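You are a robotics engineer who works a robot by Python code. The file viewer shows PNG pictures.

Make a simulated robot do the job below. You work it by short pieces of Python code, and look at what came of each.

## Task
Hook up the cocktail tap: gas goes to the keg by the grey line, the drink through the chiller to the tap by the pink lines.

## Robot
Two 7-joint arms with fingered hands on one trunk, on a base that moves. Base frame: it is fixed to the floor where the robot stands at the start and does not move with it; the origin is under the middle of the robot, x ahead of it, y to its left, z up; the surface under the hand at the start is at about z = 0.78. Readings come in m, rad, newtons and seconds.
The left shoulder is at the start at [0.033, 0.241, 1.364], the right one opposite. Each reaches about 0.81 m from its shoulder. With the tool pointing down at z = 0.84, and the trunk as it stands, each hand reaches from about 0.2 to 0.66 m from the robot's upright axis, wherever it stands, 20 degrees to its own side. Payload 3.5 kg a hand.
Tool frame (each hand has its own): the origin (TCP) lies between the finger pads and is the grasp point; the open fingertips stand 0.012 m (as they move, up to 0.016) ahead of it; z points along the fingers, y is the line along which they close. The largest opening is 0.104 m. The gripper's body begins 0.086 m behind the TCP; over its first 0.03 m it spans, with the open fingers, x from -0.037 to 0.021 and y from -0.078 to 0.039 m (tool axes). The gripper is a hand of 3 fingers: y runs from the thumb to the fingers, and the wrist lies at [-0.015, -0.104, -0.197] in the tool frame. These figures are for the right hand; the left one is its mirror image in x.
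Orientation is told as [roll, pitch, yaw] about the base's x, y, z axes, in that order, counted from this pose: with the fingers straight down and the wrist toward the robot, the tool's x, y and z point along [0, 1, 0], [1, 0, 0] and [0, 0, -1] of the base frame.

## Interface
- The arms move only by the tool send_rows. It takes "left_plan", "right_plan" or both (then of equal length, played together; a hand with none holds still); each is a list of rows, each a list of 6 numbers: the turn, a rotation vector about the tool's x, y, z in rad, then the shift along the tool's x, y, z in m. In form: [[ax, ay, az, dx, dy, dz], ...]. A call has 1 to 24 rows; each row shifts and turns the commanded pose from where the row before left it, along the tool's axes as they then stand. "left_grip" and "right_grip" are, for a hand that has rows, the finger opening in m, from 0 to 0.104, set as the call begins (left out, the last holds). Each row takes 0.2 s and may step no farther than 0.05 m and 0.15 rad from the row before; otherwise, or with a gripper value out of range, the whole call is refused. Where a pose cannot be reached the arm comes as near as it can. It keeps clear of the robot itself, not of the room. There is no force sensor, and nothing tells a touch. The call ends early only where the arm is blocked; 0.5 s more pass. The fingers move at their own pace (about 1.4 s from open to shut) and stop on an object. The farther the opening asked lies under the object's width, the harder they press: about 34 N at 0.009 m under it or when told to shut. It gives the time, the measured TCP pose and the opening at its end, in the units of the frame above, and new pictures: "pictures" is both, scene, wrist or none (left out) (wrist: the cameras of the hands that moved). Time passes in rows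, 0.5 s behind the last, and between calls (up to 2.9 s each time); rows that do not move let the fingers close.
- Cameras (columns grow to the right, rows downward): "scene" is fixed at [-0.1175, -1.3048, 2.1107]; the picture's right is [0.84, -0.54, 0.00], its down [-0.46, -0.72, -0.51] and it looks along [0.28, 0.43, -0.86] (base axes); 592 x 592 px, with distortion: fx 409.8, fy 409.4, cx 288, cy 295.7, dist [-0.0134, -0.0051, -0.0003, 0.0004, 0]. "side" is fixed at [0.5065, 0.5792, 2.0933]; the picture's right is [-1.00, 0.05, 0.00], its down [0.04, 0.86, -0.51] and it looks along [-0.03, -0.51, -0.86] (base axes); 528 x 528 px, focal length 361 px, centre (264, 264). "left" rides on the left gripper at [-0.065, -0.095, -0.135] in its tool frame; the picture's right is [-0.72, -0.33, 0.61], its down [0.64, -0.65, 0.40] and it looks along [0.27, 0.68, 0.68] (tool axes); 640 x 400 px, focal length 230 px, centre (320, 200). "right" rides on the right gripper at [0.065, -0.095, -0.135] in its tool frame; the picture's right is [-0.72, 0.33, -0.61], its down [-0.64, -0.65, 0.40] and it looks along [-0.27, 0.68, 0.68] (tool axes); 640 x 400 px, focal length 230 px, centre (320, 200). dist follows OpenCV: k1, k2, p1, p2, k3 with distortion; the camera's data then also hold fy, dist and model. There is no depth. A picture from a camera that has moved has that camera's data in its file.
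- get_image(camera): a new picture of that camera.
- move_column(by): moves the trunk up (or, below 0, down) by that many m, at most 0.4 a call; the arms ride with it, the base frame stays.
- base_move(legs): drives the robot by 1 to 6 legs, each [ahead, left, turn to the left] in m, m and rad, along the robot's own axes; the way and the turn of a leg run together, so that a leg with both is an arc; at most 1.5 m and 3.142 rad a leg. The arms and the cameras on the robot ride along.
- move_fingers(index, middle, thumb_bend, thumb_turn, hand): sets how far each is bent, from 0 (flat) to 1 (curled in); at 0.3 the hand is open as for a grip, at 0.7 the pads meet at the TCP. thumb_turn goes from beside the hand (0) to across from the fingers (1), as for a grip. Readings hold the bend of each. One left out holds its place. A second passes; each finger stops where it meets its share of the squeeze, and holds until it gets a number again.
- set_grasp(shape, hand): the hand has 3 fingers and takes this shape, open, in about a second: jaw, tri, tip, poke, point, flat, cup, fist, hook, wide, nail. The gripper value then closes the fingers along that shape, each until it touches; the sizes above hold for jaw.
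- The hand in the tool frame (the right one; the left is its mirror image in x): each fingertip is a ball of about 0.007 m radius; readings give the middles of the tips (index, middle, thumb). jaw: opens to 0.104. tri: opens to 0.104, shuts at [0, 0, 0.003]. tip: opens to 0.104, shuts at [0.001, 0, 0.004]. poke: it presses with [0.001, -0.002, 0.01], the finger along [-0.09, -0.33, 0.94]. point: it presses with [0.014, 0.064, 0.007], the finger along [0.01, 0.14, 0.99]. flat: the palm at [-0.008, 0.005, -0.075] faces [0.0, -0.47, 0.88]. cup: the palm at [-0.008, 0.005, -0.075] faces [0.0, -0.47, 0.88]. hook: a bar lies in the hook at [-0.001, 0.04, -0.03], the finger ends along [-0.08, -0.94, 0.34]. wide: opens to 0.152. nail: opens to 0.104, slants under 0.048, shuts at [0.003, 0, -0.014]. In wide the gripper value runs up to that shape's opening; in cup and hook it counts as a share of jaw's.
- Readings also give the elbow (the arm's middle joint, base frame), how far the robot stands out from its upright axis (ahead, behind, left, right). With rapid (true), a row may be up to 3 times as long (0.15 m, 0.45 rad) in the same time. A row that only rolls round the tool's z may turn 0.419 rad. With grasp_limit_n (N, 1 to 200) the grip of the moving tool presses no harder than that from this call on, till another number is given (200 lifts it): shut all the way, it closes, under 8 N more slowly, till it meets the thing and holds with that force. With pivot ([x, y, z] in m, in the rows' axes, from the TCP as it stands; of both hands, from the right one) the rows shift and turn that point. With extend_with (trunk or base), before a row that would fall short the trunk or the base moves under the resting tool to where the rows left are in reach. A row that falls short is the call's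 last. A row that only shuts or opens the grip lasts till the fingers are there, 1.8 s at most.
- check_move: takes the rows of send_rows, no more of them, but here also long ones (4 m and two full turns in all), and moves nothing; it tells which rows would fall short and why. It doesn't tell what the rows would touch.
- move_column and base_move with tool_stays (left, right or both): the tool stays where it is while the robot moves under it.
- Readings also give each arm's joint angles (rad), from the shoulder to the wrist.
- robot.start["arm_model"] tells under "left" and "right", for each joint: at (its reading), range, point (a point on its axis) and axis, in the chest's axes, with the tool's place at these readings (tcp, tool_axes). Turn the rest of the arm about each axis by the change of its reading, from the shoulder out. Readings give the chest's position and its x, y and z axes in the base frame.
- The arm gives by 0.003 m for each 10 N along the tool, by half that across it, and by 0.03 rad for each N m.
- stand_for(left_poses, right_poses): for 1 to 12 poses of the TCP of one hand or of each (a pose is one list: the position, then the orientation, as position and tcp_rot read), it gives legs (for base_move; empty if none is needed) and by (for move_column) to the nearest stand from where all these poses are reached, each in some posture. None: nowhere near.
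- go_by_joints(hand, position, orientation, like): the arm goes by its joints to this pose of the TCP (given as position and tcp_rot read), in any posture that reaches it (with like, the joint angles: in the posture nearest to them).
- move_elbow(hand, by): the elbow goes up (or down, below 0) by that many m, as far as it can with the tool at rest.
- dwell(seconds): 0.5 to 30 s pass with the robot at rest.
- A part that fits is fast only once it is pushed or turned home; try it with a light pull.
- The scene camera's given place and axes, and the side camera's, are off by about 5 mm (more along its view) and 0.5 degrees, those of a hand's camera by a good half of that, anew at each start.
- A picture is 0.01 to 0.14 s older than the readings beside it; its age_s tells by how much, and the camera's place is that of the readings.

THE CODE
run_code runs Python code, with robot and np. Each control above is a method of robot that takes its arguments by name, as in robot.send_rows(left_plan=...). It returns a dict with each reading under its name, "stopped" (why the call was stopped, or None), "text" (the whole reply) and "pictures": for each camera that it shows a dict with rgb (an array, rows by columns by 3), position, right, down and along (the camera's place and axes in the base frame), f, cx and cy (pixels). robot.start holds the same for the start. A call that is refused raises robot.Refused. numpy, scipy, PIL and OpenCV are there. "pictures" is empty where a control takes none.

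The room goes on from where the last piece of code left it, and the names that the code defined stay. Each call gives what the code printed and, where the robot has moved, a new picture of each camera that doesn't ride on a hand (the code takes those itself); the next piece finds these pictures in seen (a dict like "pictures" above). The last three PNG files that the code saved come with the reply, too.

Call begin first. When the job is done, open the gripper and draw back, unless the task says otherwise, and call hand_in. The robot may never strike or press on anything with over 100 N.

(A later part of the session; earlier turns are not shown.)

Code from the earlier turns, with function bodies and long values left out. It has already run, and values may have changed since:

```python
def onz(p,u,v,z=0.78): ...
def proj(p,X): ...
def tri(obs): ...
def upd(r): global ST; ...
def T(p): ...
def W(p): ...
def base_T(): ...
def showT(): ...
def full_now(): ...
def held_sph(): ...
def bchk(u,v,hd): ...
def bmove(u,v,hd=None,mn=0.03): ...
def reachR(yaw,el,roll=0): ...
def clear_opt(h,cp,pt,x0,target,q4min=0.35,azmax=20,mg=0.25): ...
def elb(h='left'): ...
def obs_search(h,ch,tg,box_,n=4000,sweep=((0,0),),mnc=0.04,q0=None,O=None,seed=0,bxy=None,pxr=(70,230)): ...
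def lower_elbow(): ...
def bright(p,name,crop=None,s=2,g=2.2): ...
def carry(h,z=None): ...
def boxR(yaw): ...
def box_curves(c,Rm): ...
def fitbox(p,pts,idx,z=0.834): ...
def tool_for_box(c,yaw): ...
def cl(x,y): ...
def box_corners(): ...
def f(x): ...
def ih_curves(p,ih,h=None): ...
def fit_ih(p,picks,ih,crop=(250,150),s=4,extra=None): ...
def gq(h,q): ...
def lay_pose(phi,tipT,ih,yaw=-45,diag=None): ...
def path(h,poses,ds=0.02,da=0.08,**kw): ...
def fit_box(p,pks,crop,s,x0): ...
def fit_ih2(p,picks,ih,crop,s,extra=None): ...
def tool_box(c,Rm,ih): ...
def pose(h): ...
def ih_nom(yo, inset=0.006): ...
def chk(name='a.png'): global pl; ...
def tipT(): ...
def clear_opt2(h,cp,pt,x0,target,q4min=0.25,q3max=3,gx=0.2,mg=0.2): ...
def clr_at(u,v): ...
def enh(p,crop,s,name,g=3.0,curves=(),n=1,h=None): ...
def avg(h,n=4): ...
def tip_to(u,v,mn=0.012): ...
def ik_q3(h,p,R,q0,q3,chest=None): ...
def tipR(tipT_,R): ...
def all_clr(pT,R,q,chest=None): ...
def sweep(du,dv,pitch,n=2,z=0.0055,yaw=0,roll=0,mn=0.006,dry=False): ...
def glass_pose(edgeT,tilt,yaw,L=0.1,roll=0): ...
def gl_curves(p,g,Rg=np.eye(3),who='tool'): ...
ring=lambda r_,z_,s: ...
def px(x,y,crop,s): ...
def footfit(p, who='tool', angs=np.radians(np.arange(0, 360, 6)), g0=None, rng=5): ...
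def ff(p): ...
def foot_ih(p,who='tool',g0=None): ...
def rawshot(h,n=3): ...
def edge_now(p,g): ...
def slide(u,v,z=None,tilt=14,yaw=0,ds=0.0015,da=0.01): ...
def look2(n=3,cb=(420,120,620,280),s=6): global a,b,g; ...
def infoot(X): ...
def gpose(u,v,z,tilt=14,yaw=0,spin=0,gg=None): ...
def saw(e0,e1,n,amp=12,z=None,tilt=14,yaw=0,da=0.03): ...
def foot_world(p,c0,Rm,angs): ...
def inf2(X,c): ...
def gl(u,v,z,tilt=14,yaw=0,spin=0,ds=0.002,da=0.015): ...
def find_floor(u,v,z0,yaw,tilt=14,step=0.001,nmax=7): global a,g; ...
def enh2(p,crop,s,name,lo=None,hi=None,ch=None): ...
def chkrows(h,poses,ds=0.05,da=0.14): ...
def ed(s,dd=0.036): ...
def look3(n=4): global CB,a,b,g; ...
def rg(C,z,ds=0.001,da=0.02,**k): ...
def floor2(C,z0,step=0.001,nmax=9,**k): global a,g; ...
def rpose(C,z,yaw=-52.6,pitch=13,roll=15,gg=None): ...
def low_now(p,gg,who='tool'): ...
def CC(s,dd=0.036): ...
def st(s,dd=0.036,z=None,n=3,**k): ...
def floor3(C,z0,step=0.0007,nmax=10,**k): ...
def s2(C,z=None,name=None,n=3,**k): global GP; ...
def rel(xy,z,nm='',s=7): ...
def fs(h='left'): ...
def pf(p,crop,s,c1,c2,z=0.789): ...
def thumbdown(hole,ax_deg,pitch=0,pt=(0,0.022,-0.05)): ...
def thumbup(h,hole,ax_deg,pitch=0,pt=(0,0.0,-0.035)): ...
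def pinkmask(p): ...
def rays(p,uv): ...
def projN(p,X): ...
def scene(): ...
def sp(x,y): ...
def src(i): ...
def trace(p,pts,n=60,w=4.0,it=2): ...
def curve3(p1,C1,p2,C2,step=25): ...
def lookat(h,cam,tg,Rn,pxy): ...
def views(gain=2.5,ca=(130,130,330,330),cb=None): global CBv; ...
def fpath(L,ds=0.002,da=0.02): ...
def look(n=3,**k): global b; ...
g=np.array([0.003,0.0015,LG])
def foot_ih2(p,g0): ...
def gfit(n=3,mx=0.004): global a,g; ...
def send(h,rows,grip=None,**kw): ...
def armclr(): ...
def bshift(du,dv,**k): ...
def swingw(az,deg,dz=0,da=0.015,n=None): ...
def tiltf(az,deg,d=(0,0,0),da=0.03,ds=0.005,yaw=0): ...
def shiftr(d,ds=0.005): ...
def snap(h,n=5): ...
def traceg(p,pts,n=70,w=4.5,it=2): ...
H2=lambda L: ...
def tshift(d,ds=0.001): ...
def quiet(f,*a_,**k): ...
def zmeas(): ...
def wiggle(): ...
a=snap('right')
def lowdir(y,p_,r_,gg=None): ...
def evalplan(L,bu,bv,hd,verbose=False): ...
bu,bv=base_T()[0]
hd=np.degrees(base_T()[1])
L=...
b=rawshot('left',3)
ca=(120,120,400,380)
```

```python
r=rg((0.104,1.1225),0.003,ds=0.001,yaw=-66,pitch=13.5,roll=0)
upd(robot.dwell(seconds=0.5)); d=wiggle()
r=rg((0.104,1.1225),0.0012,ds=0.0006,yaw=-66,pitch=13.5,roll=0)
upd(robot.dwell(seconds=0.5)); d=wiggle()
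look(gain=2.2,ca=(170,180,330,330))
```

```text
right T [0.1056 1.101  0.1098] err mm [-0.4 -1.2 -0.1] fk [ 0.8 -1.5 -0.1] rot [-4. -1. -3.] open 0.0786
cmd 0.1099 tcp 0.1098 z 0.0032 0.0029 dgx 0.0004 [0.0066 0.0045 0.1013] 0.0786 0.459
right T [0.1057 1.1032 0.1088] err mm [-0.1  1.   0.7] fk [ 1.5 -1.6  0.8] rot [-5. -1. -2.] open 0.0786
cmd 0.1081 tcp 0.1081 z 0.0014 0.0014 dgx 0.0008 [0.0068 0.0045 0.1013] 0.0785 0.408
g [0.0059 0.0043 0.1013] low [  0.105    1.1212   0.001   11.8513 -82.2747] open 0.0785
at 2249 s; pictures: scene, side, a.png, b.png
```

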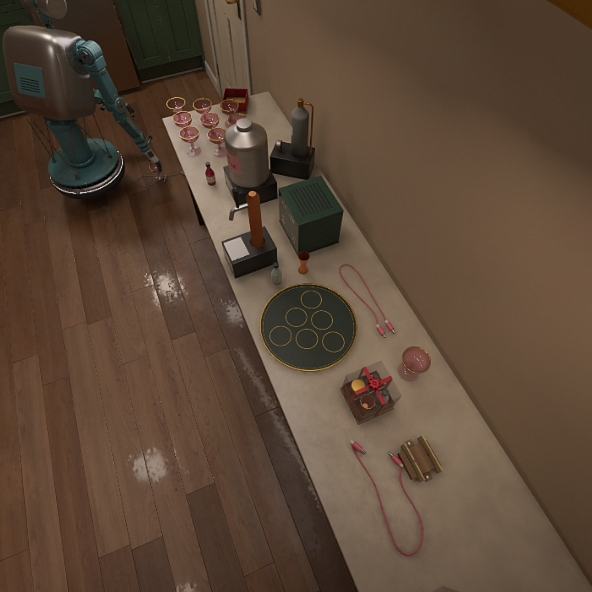

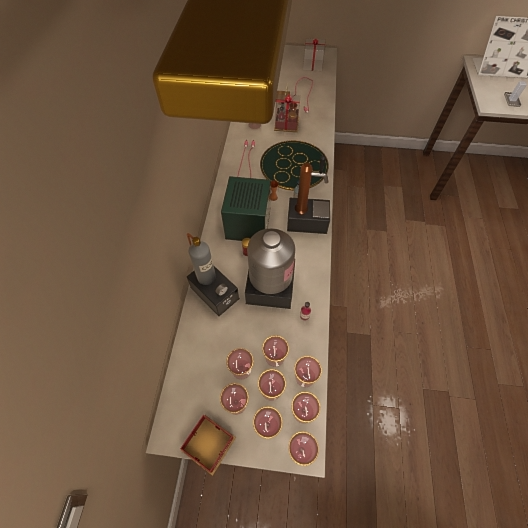

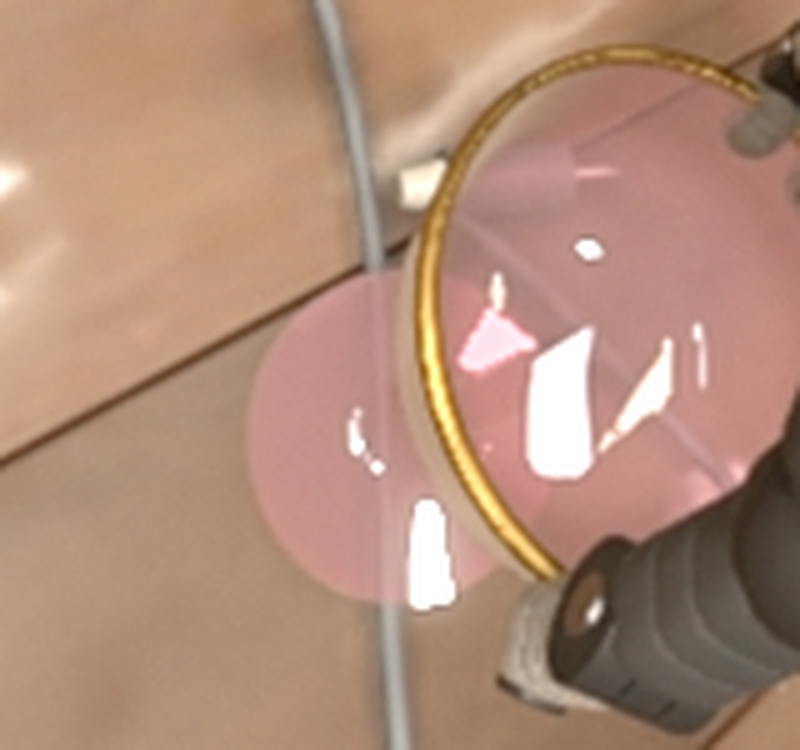

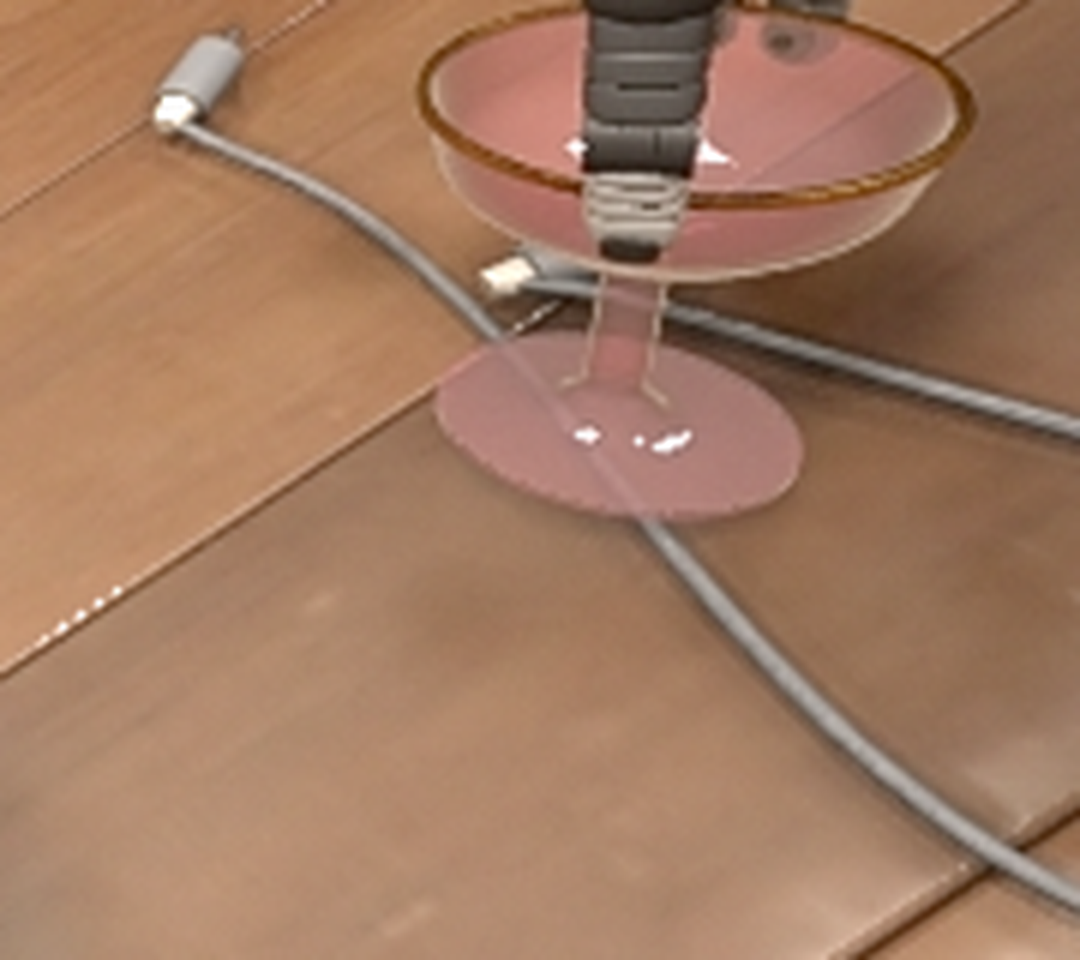

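```python
quiet(shiftr,(0.009,-0.003,-0.0003),ds=0.001)
look(gain=2.2,ca=(170,180,330,330)); enh(b,(480,190,600,270),9,'c.png',g=2.2)
quiet(shiftr,(-0.002,-0.012,0),ds=0.0008)
look(gain=2.2,ca=(170,180,330,330)); enh(b,(480,190,600,270),9,'b.png',g=2.2)
```

```text
g [0.0082 0.0023 0.1013] low [  0.114    1.1224  -0.0002  13.6719 -85.8013] open 0.0786
g [0.0079 0.0036 0.1013] low [  0.1141   1.108   -0.0003  12.6747 -86.6842] open 0.0797
at 2256 s; pictures: scene, side, c.png, a.png, b.png
```

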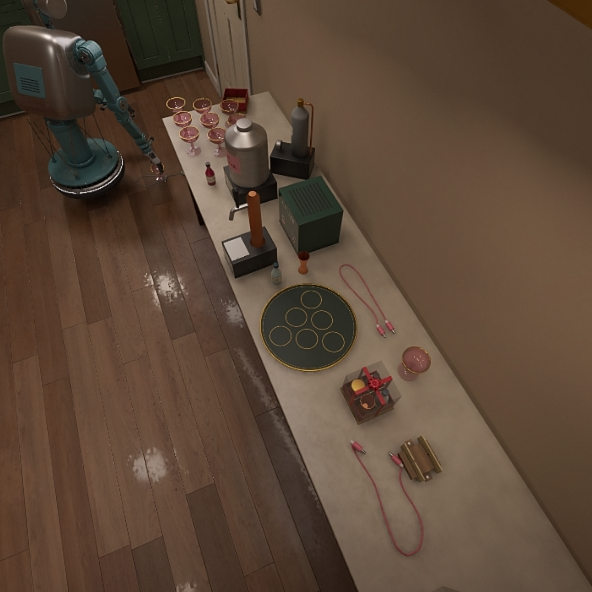

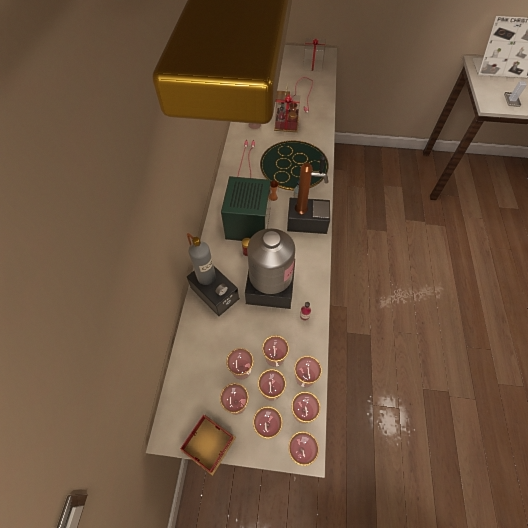

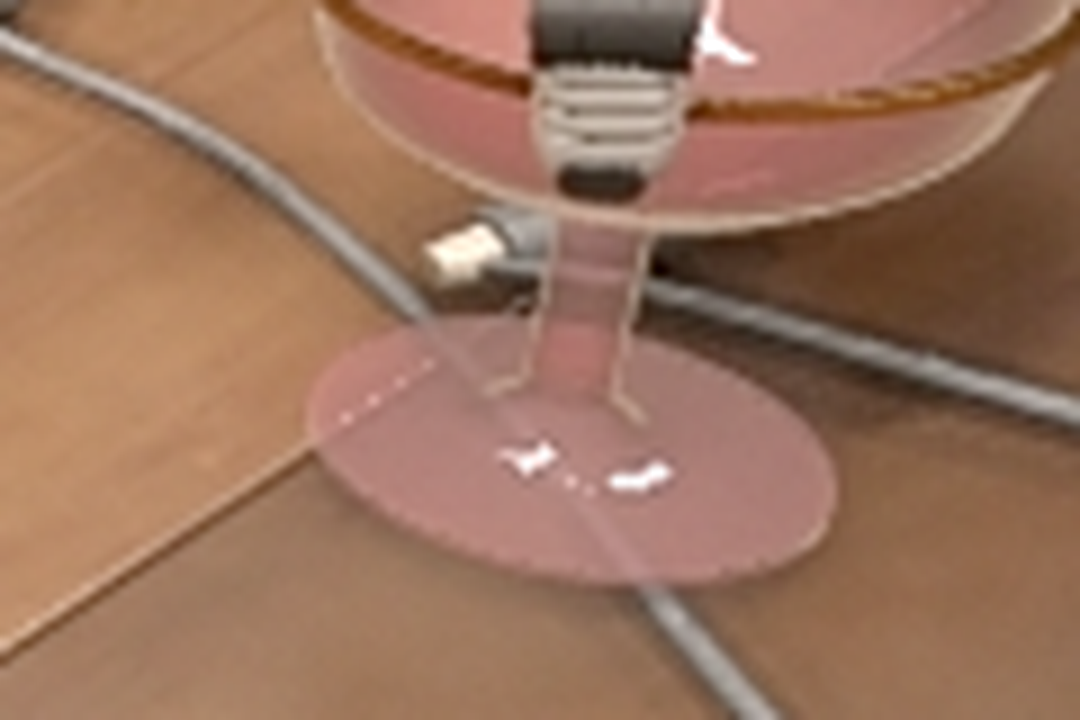

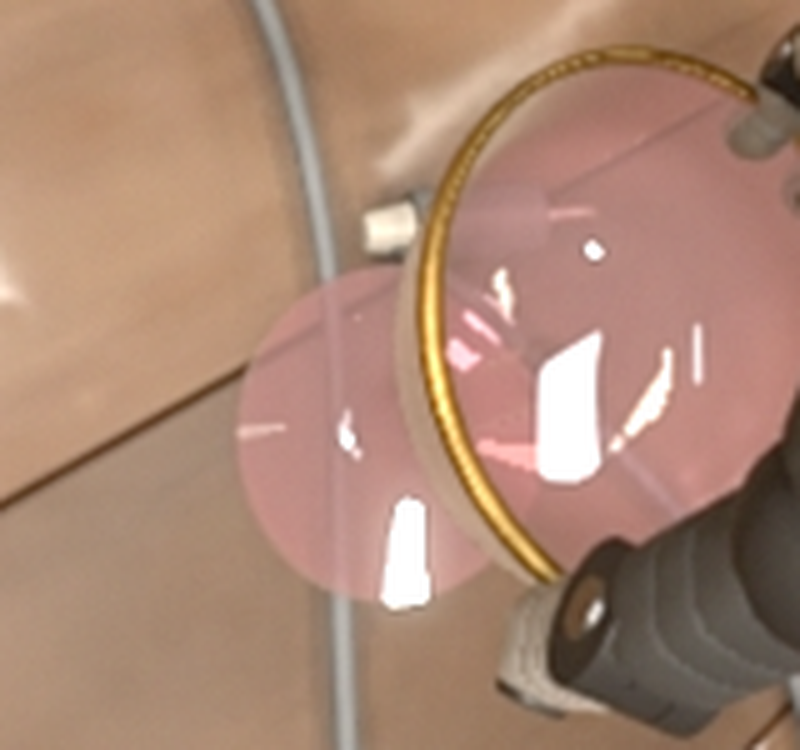

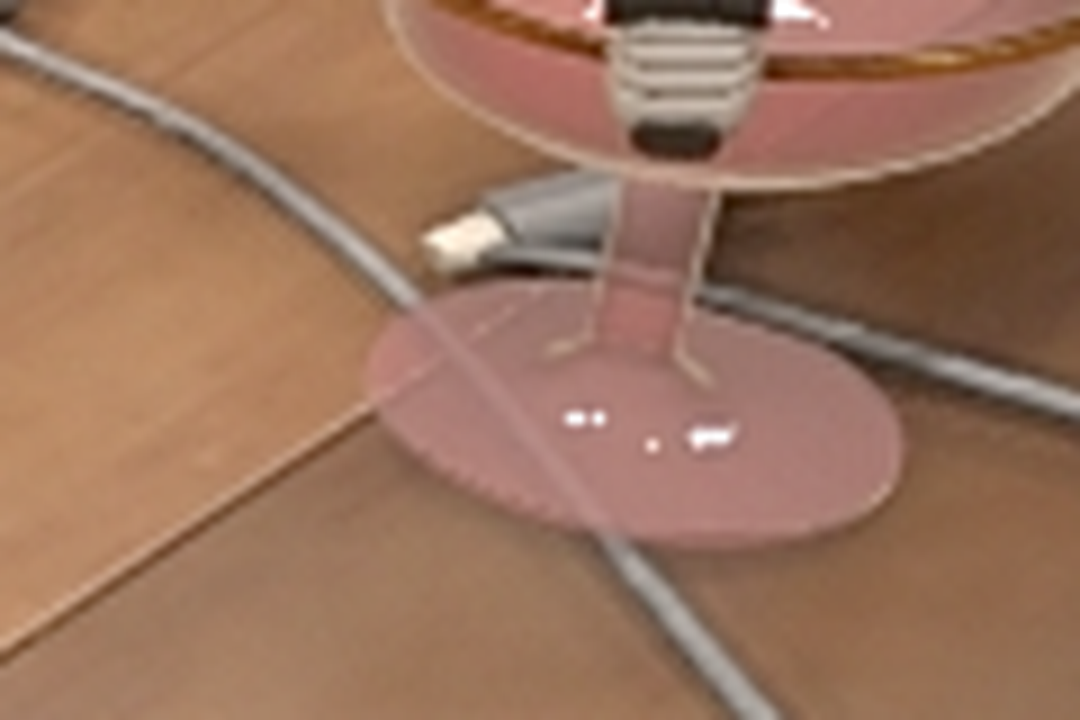

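```python
quiet(shiftr,(-0.004,-0.008,0.0004),ds=0.0008)
look(gain=2.2,ca=(170,180,330,330)); enh(b,(480,190,600,270),9,'b.png',g=2.2)
```

```text
g [0.0099 0.0035 0.1013] low [  0.1118   1.1006  -0.0006  13.2491 -91.214 ] open 0.0797
at 2259 s; pictures: scene, side, a.png, b.png
```

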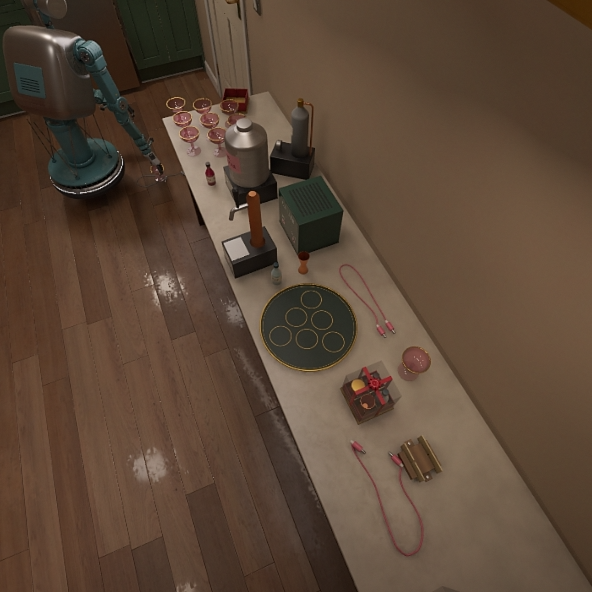

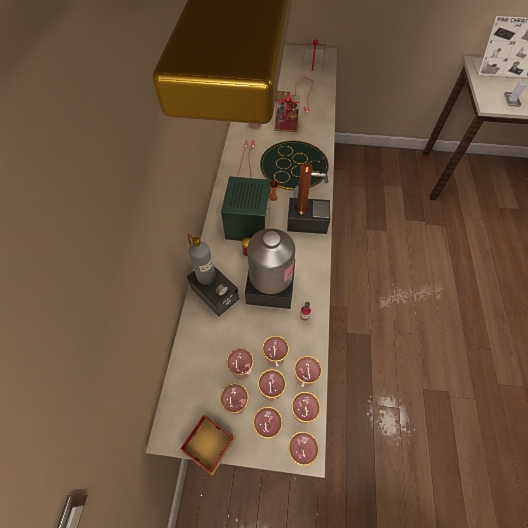

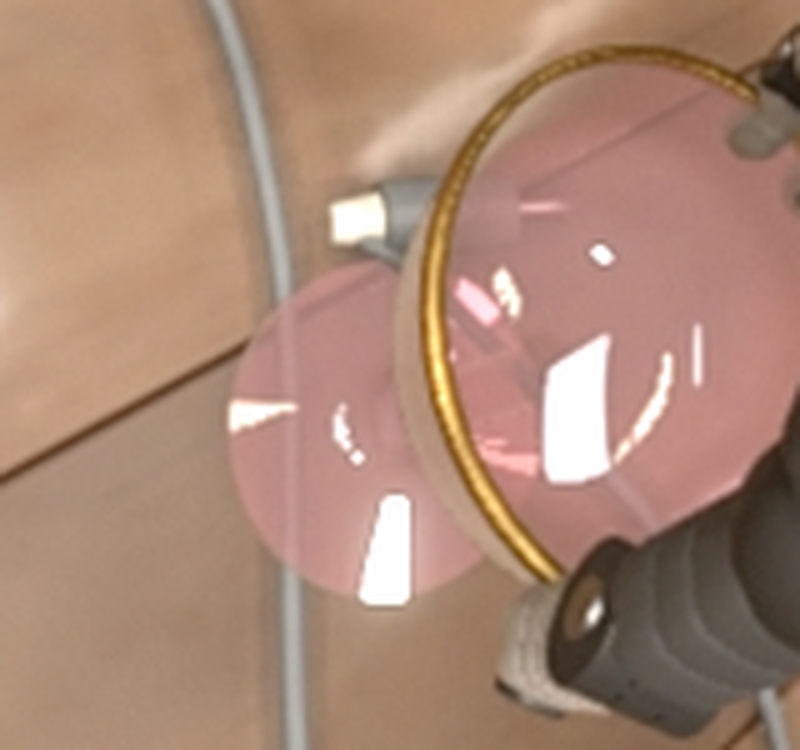

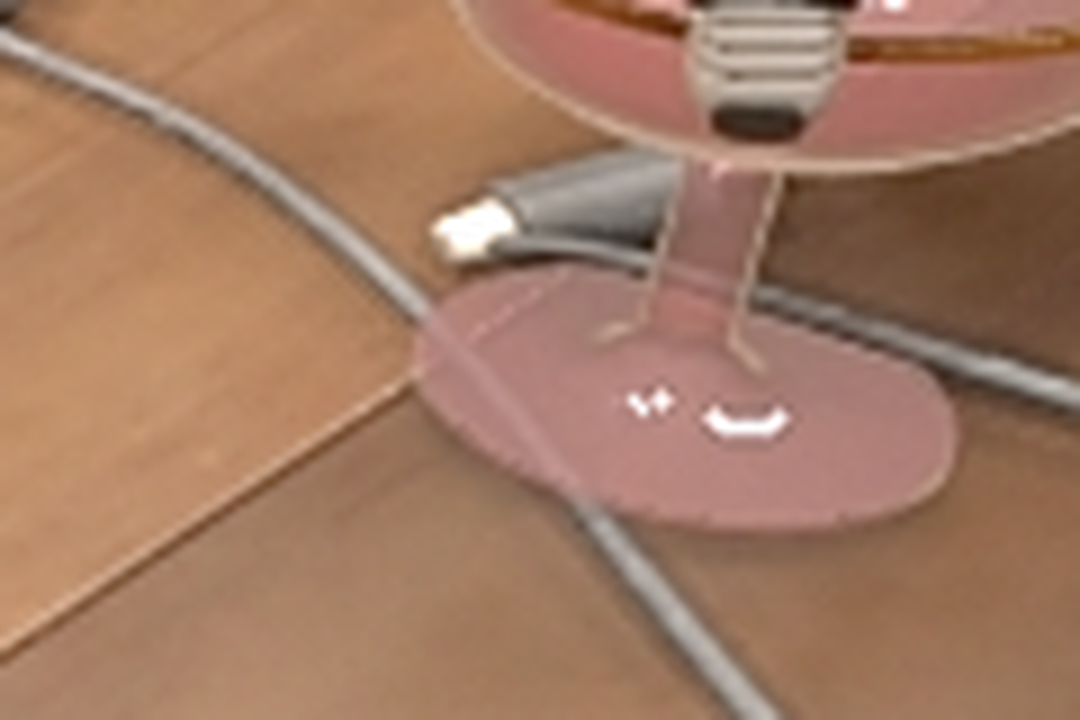

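```python
ca=(170,180,330,330); cb=(480,190,600,270)
t,Rm=a['tool']; n=Rm@(g-[0,0.001,0]); n/=np.linalg.norm(n); e1=np.cross(n,[0,0,1]); e1/=np.linalg.norm(e1); e2=np.cross(n,e1)
th=np.linspace(0,2*np.pi,60); rim=t+Rm@g+0.035*(np.outer(np.cos(th),e1)+np.outer(np.sin(th),e2))
X,e=tri([(a,*px(357,218,ca,5)),(b,*px(473,230,cb,9))]); print('boot',T(X),e)
for q in [(385,252),(480,325),(630,495)]: print('a',[T(onz(a,*px(*q,ca,5),z)).round(4) for z in (0.004,0.01)])
for q in [(540,243),(630,256),(800,307),(900,343),(1050,393)]: print('b',[T(onz(b,*px(*q,cb,9),z)).round(4) for z in (0.004,0.01)])
enh(a,ca,7,'a.png',g=2.2,curves=[rim]); enh(b,cb,9,'b.png',g=2.2,curves=[rim])
```

```text
boot [0.1533 1.0891 0.0128] [array([0., 0.]), array([-0.1,  0. ])]
a [array([0.1439, 1.0849, 0.004 ]), array([0.1439, 1.0867, 0.01  ])]
a [array([0.1187, 1.0741, 0.004 ]), array([0.1193, 1.0761, 0.01  ])]
a [array([0.065 , 1.0622, 0.004 ]), array([0.0669, 1.0645, 0.01  ])]
b [array([0.1487, 1.0788, 0.004 ]), array([0.1454, 1.0834, 0.01  ])]
b [array([0.1372, 1.0731, 0.004 ]), array([0.1341, 1.0777, 0.01  ])]
b [array([0.1132, 1.0684, 0.004 ]), array([0.1105, 1.0731, 0.01  ])]
b [array([0.0994, 1.067 , 0.004 ]), array([0.0969, 1.0717, 0.01  ])]
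b [array([0.0807, 1.0644, 0.004 ]), array([0.0785, 1.0691, 0.01  ])]
at 2259 s; pictures: a.png, b.png
```

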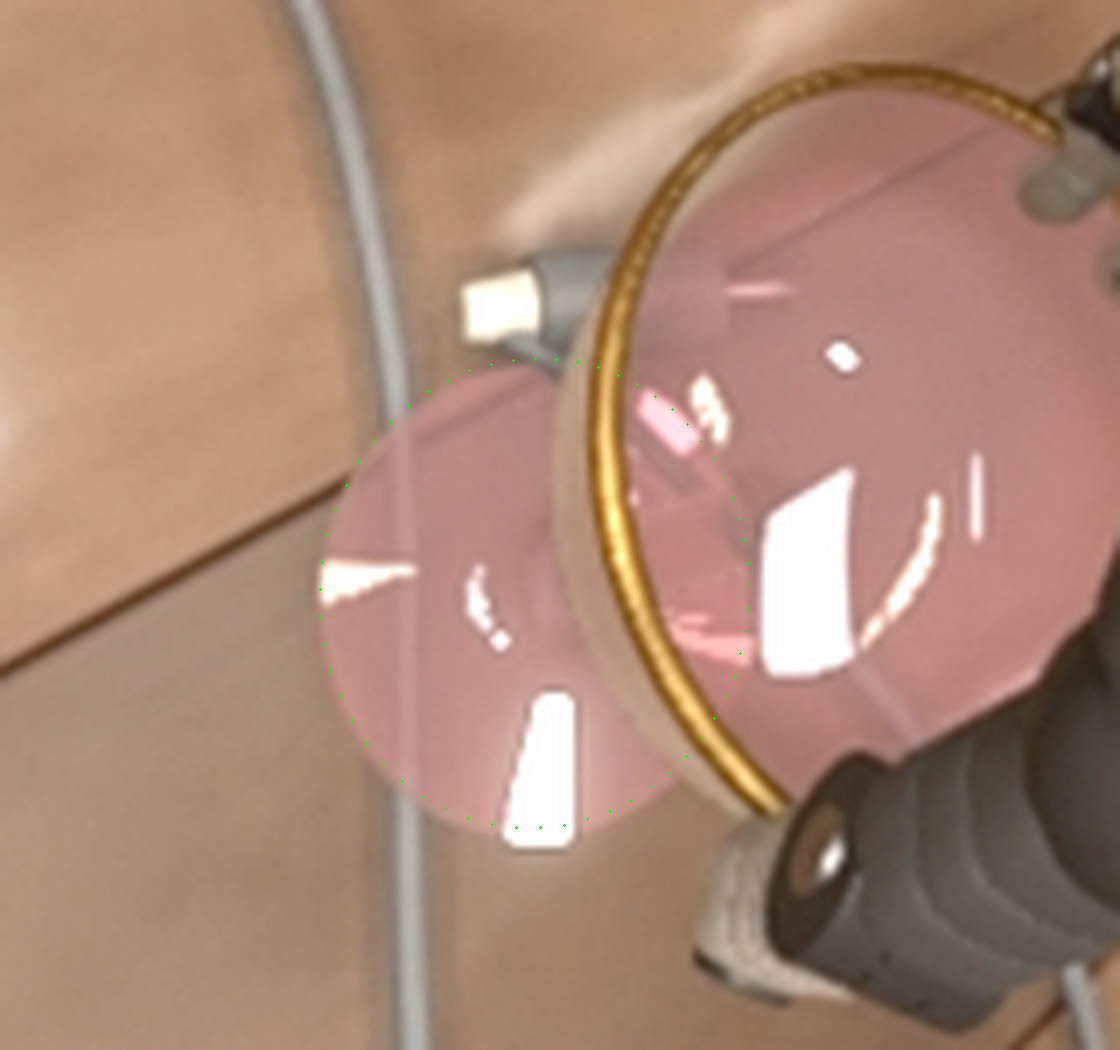

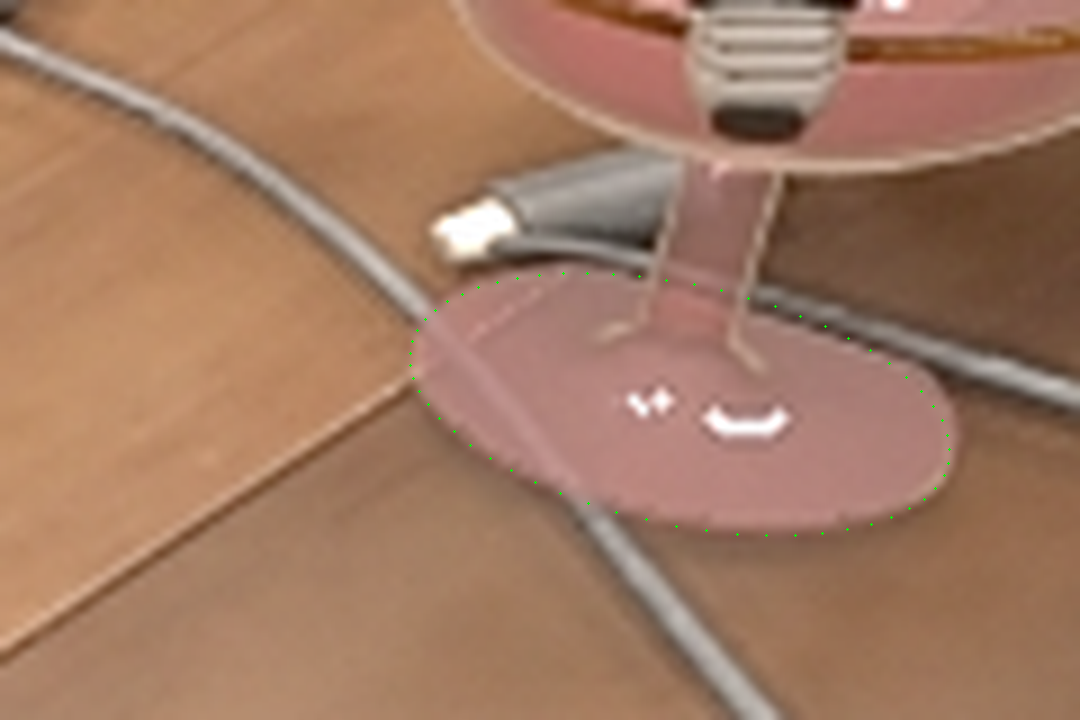

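```python
quiet(shiftr,(-0.003,-0.007,0.0012),ds=0.001)
# flatten by 5 deg about the foot centre while going on; keep low edge height
quiet(tiltf,-90,5,d=(-0.003,-0.008,-0.002),da=0.012,ds=0.0015)
look(gain=2.2,ca=(170,180,330,330)); enh(a,ca,7,'a.png',g=2.2); enh(b,(490,190,610,270),9,'b.png',g=2.2)
```

```text
g [0.0094 0.005  0.1013] low [  0.104    1.0849   0.0033   7.5094 -92.9258] open 0.0769
at 2264 s; pictures: scene, side, a.png, b.png
```

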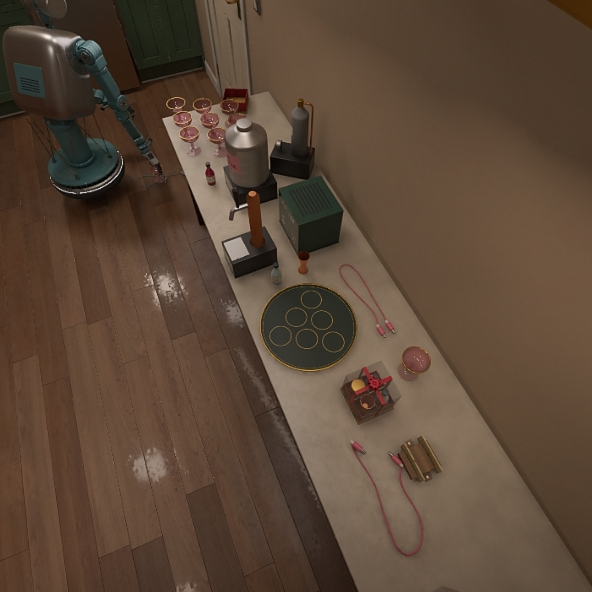

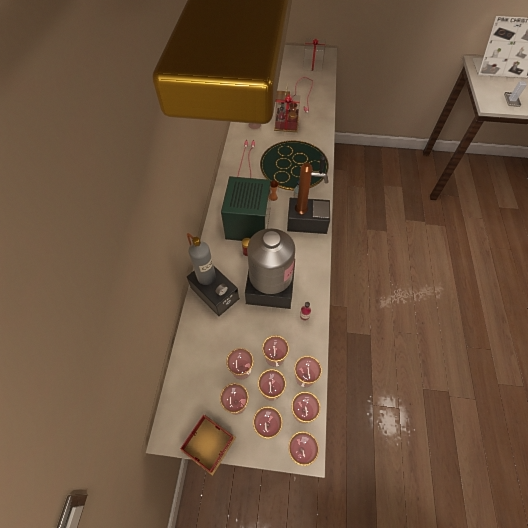

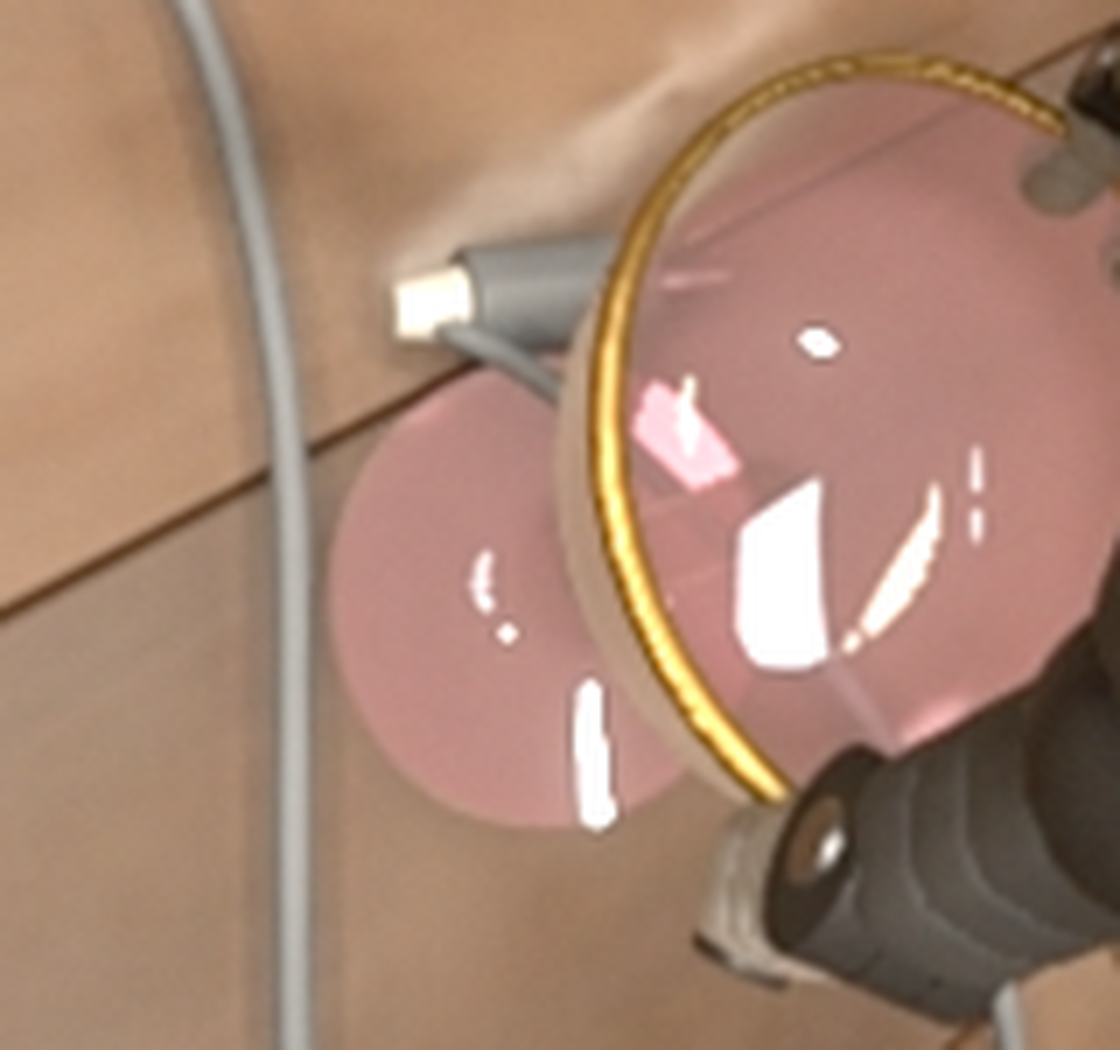

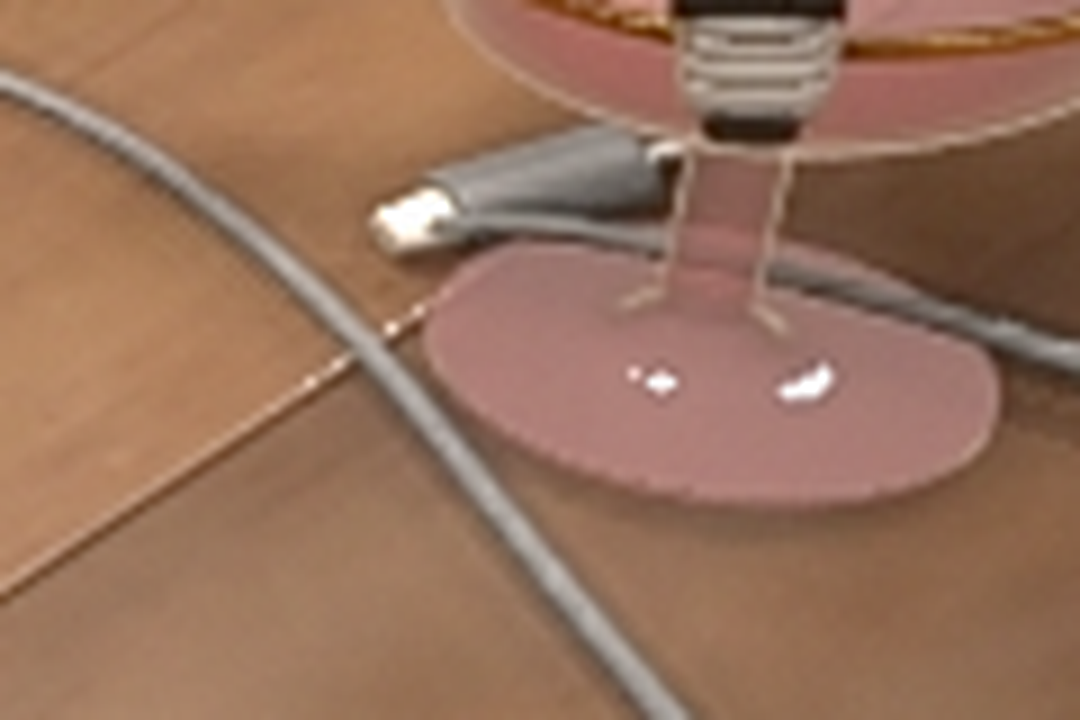

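```python
L=[((0.099,1.075),0.002,-45,9,4),((0.096,1.067),0.002,-10,10,9),((0.092,1.060),0.002,32,12,14)]
print([lowdir(*l[2:]) for l in L]); print(evalplan(L,bu,bv,hd,True))
r=fpath(L,ds=0.0015,da=0.035)
upd(robot.dwell(seconds=0.5)); gfit(3,0.008); b=rawshot('left',3); print(g,low_now(a,g))
enh(a,(130,130,360,360),4.5,'a.png',g=2.2); enh(b,(480,170,640,290),7,'b.png',g=2.2)
```

```text
[(np.float64(-55.9), np.float64(6.8)), (np.float64(15.6), np.float64(8.6)), (np.float64(73.8), np.float64(13.1))]
(0.099, 1.075) 0.002 [ 0.39  0.19 -0.49  0.3  -0.55 -0.51  2.63] [0.301 0.424 0.375 0.476] wr [0.054 1.116 0.319]
(0.096, 1.067) 0.002 [ 0.37  0.24 -0.73  0.32 -0.84 -0.46  2.55] [0.323 0.372 0.369 0.467] wr [0.046 1.1   0.32 ]
(0.092, 1.06) 0.002 [ 0.36  0.28 -1.06  0.35 -1.22 -0.49  2.51] [0.351 0.309 0.355 0.454] wr [0.027 1.079 0.321]
[0.3011 0.3086 0.3553 0.4545]
right T [0.0995 1.0787 0.109 ] err mm [ 2.  -2.9 -0.3] rot [ -1.   4. -32.] q [0.293, 0.209, -0.431, 0.356, -1.763, -0.365, 2.466]
[0.0115 0.0048 0.1013] [ 0.0915  1.0593  0.0016 12.5724 66.478 ]
at 2276 s; pictures: scene, side, a.png, b.png
```

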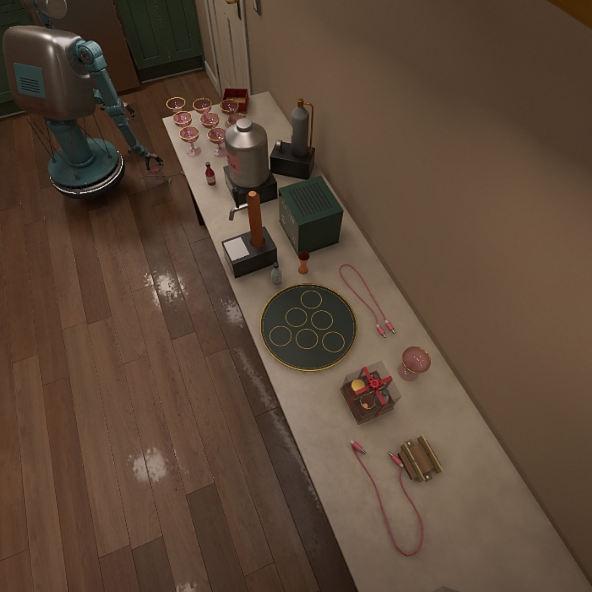

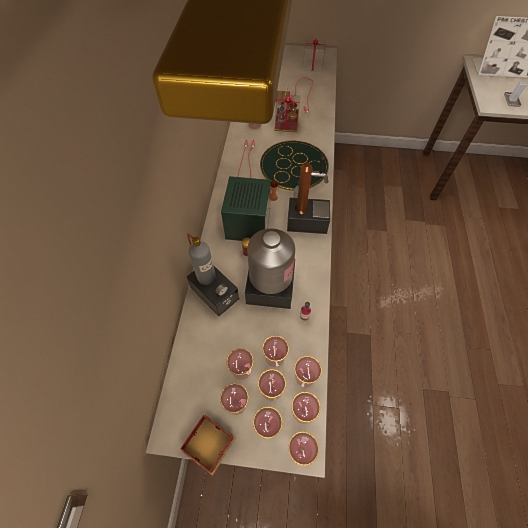

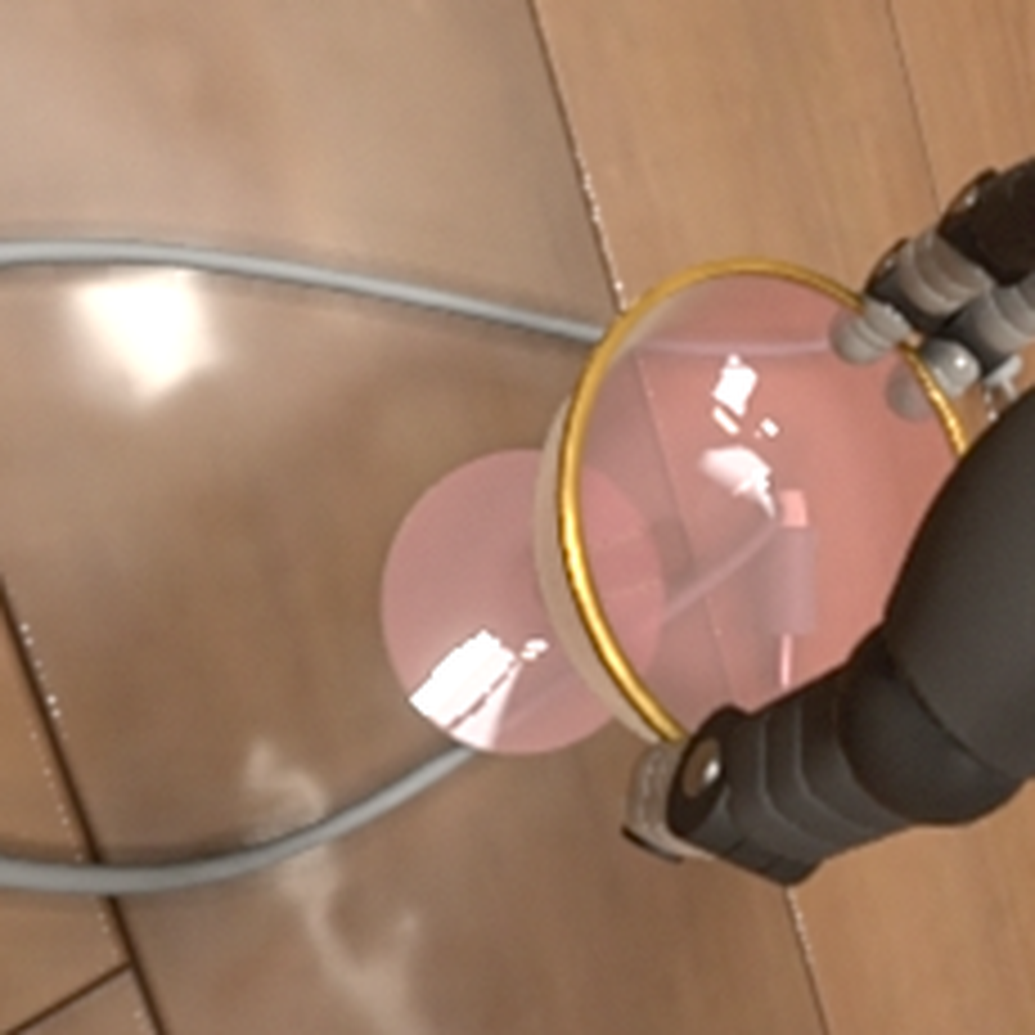

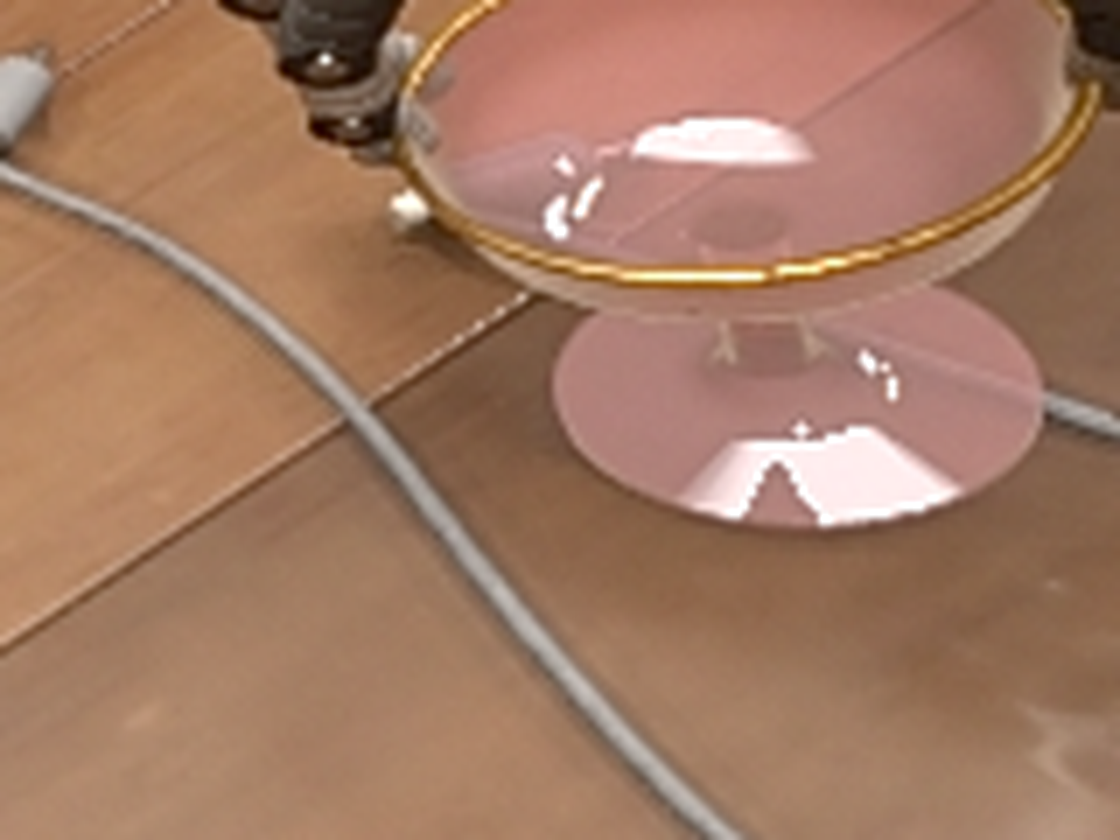

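```python
r=fpath([((0.092,1.060),0.03,32,12,10),((0.11,0.93),0.08,40,12,0)],ds=0.008,da=0.04)
a=snap('right'); b=snap('left')
c=proj(a,W(np.array([0.12,1.06,0.01]))); ca=(int(c[0])-90,int(c[1])-60,int(c[0])+70,int(c[1])+60); print(ca)
cb=(490,170,640,270)
enh(a,ca,7,'a.png',g=2.2); enh(b,cb,8,'b.png',g=2.2)
```

```text
STOPPED short: right hand out of reach, approached as far as the arm can: row 18 (row 18: joint 7 at its end (1 is at the shoulder); short by 0.005 m and 0.017 rad)
right T [0.1177 0.9765 0.1716] err mm [-12.2  44.8 -15.6] rot [-51. -35. -75.] q [0.115, 0.716, -1.108, 0.789, -1.559, -0.494, 3.002]
16 right [0.0204 0.999  0.3272]
17 left [-0.0765  1.3942  0.4211]
(138, 133, 298, 253)
at 2281 s; pictures: scene, side, a.png, b.png
```

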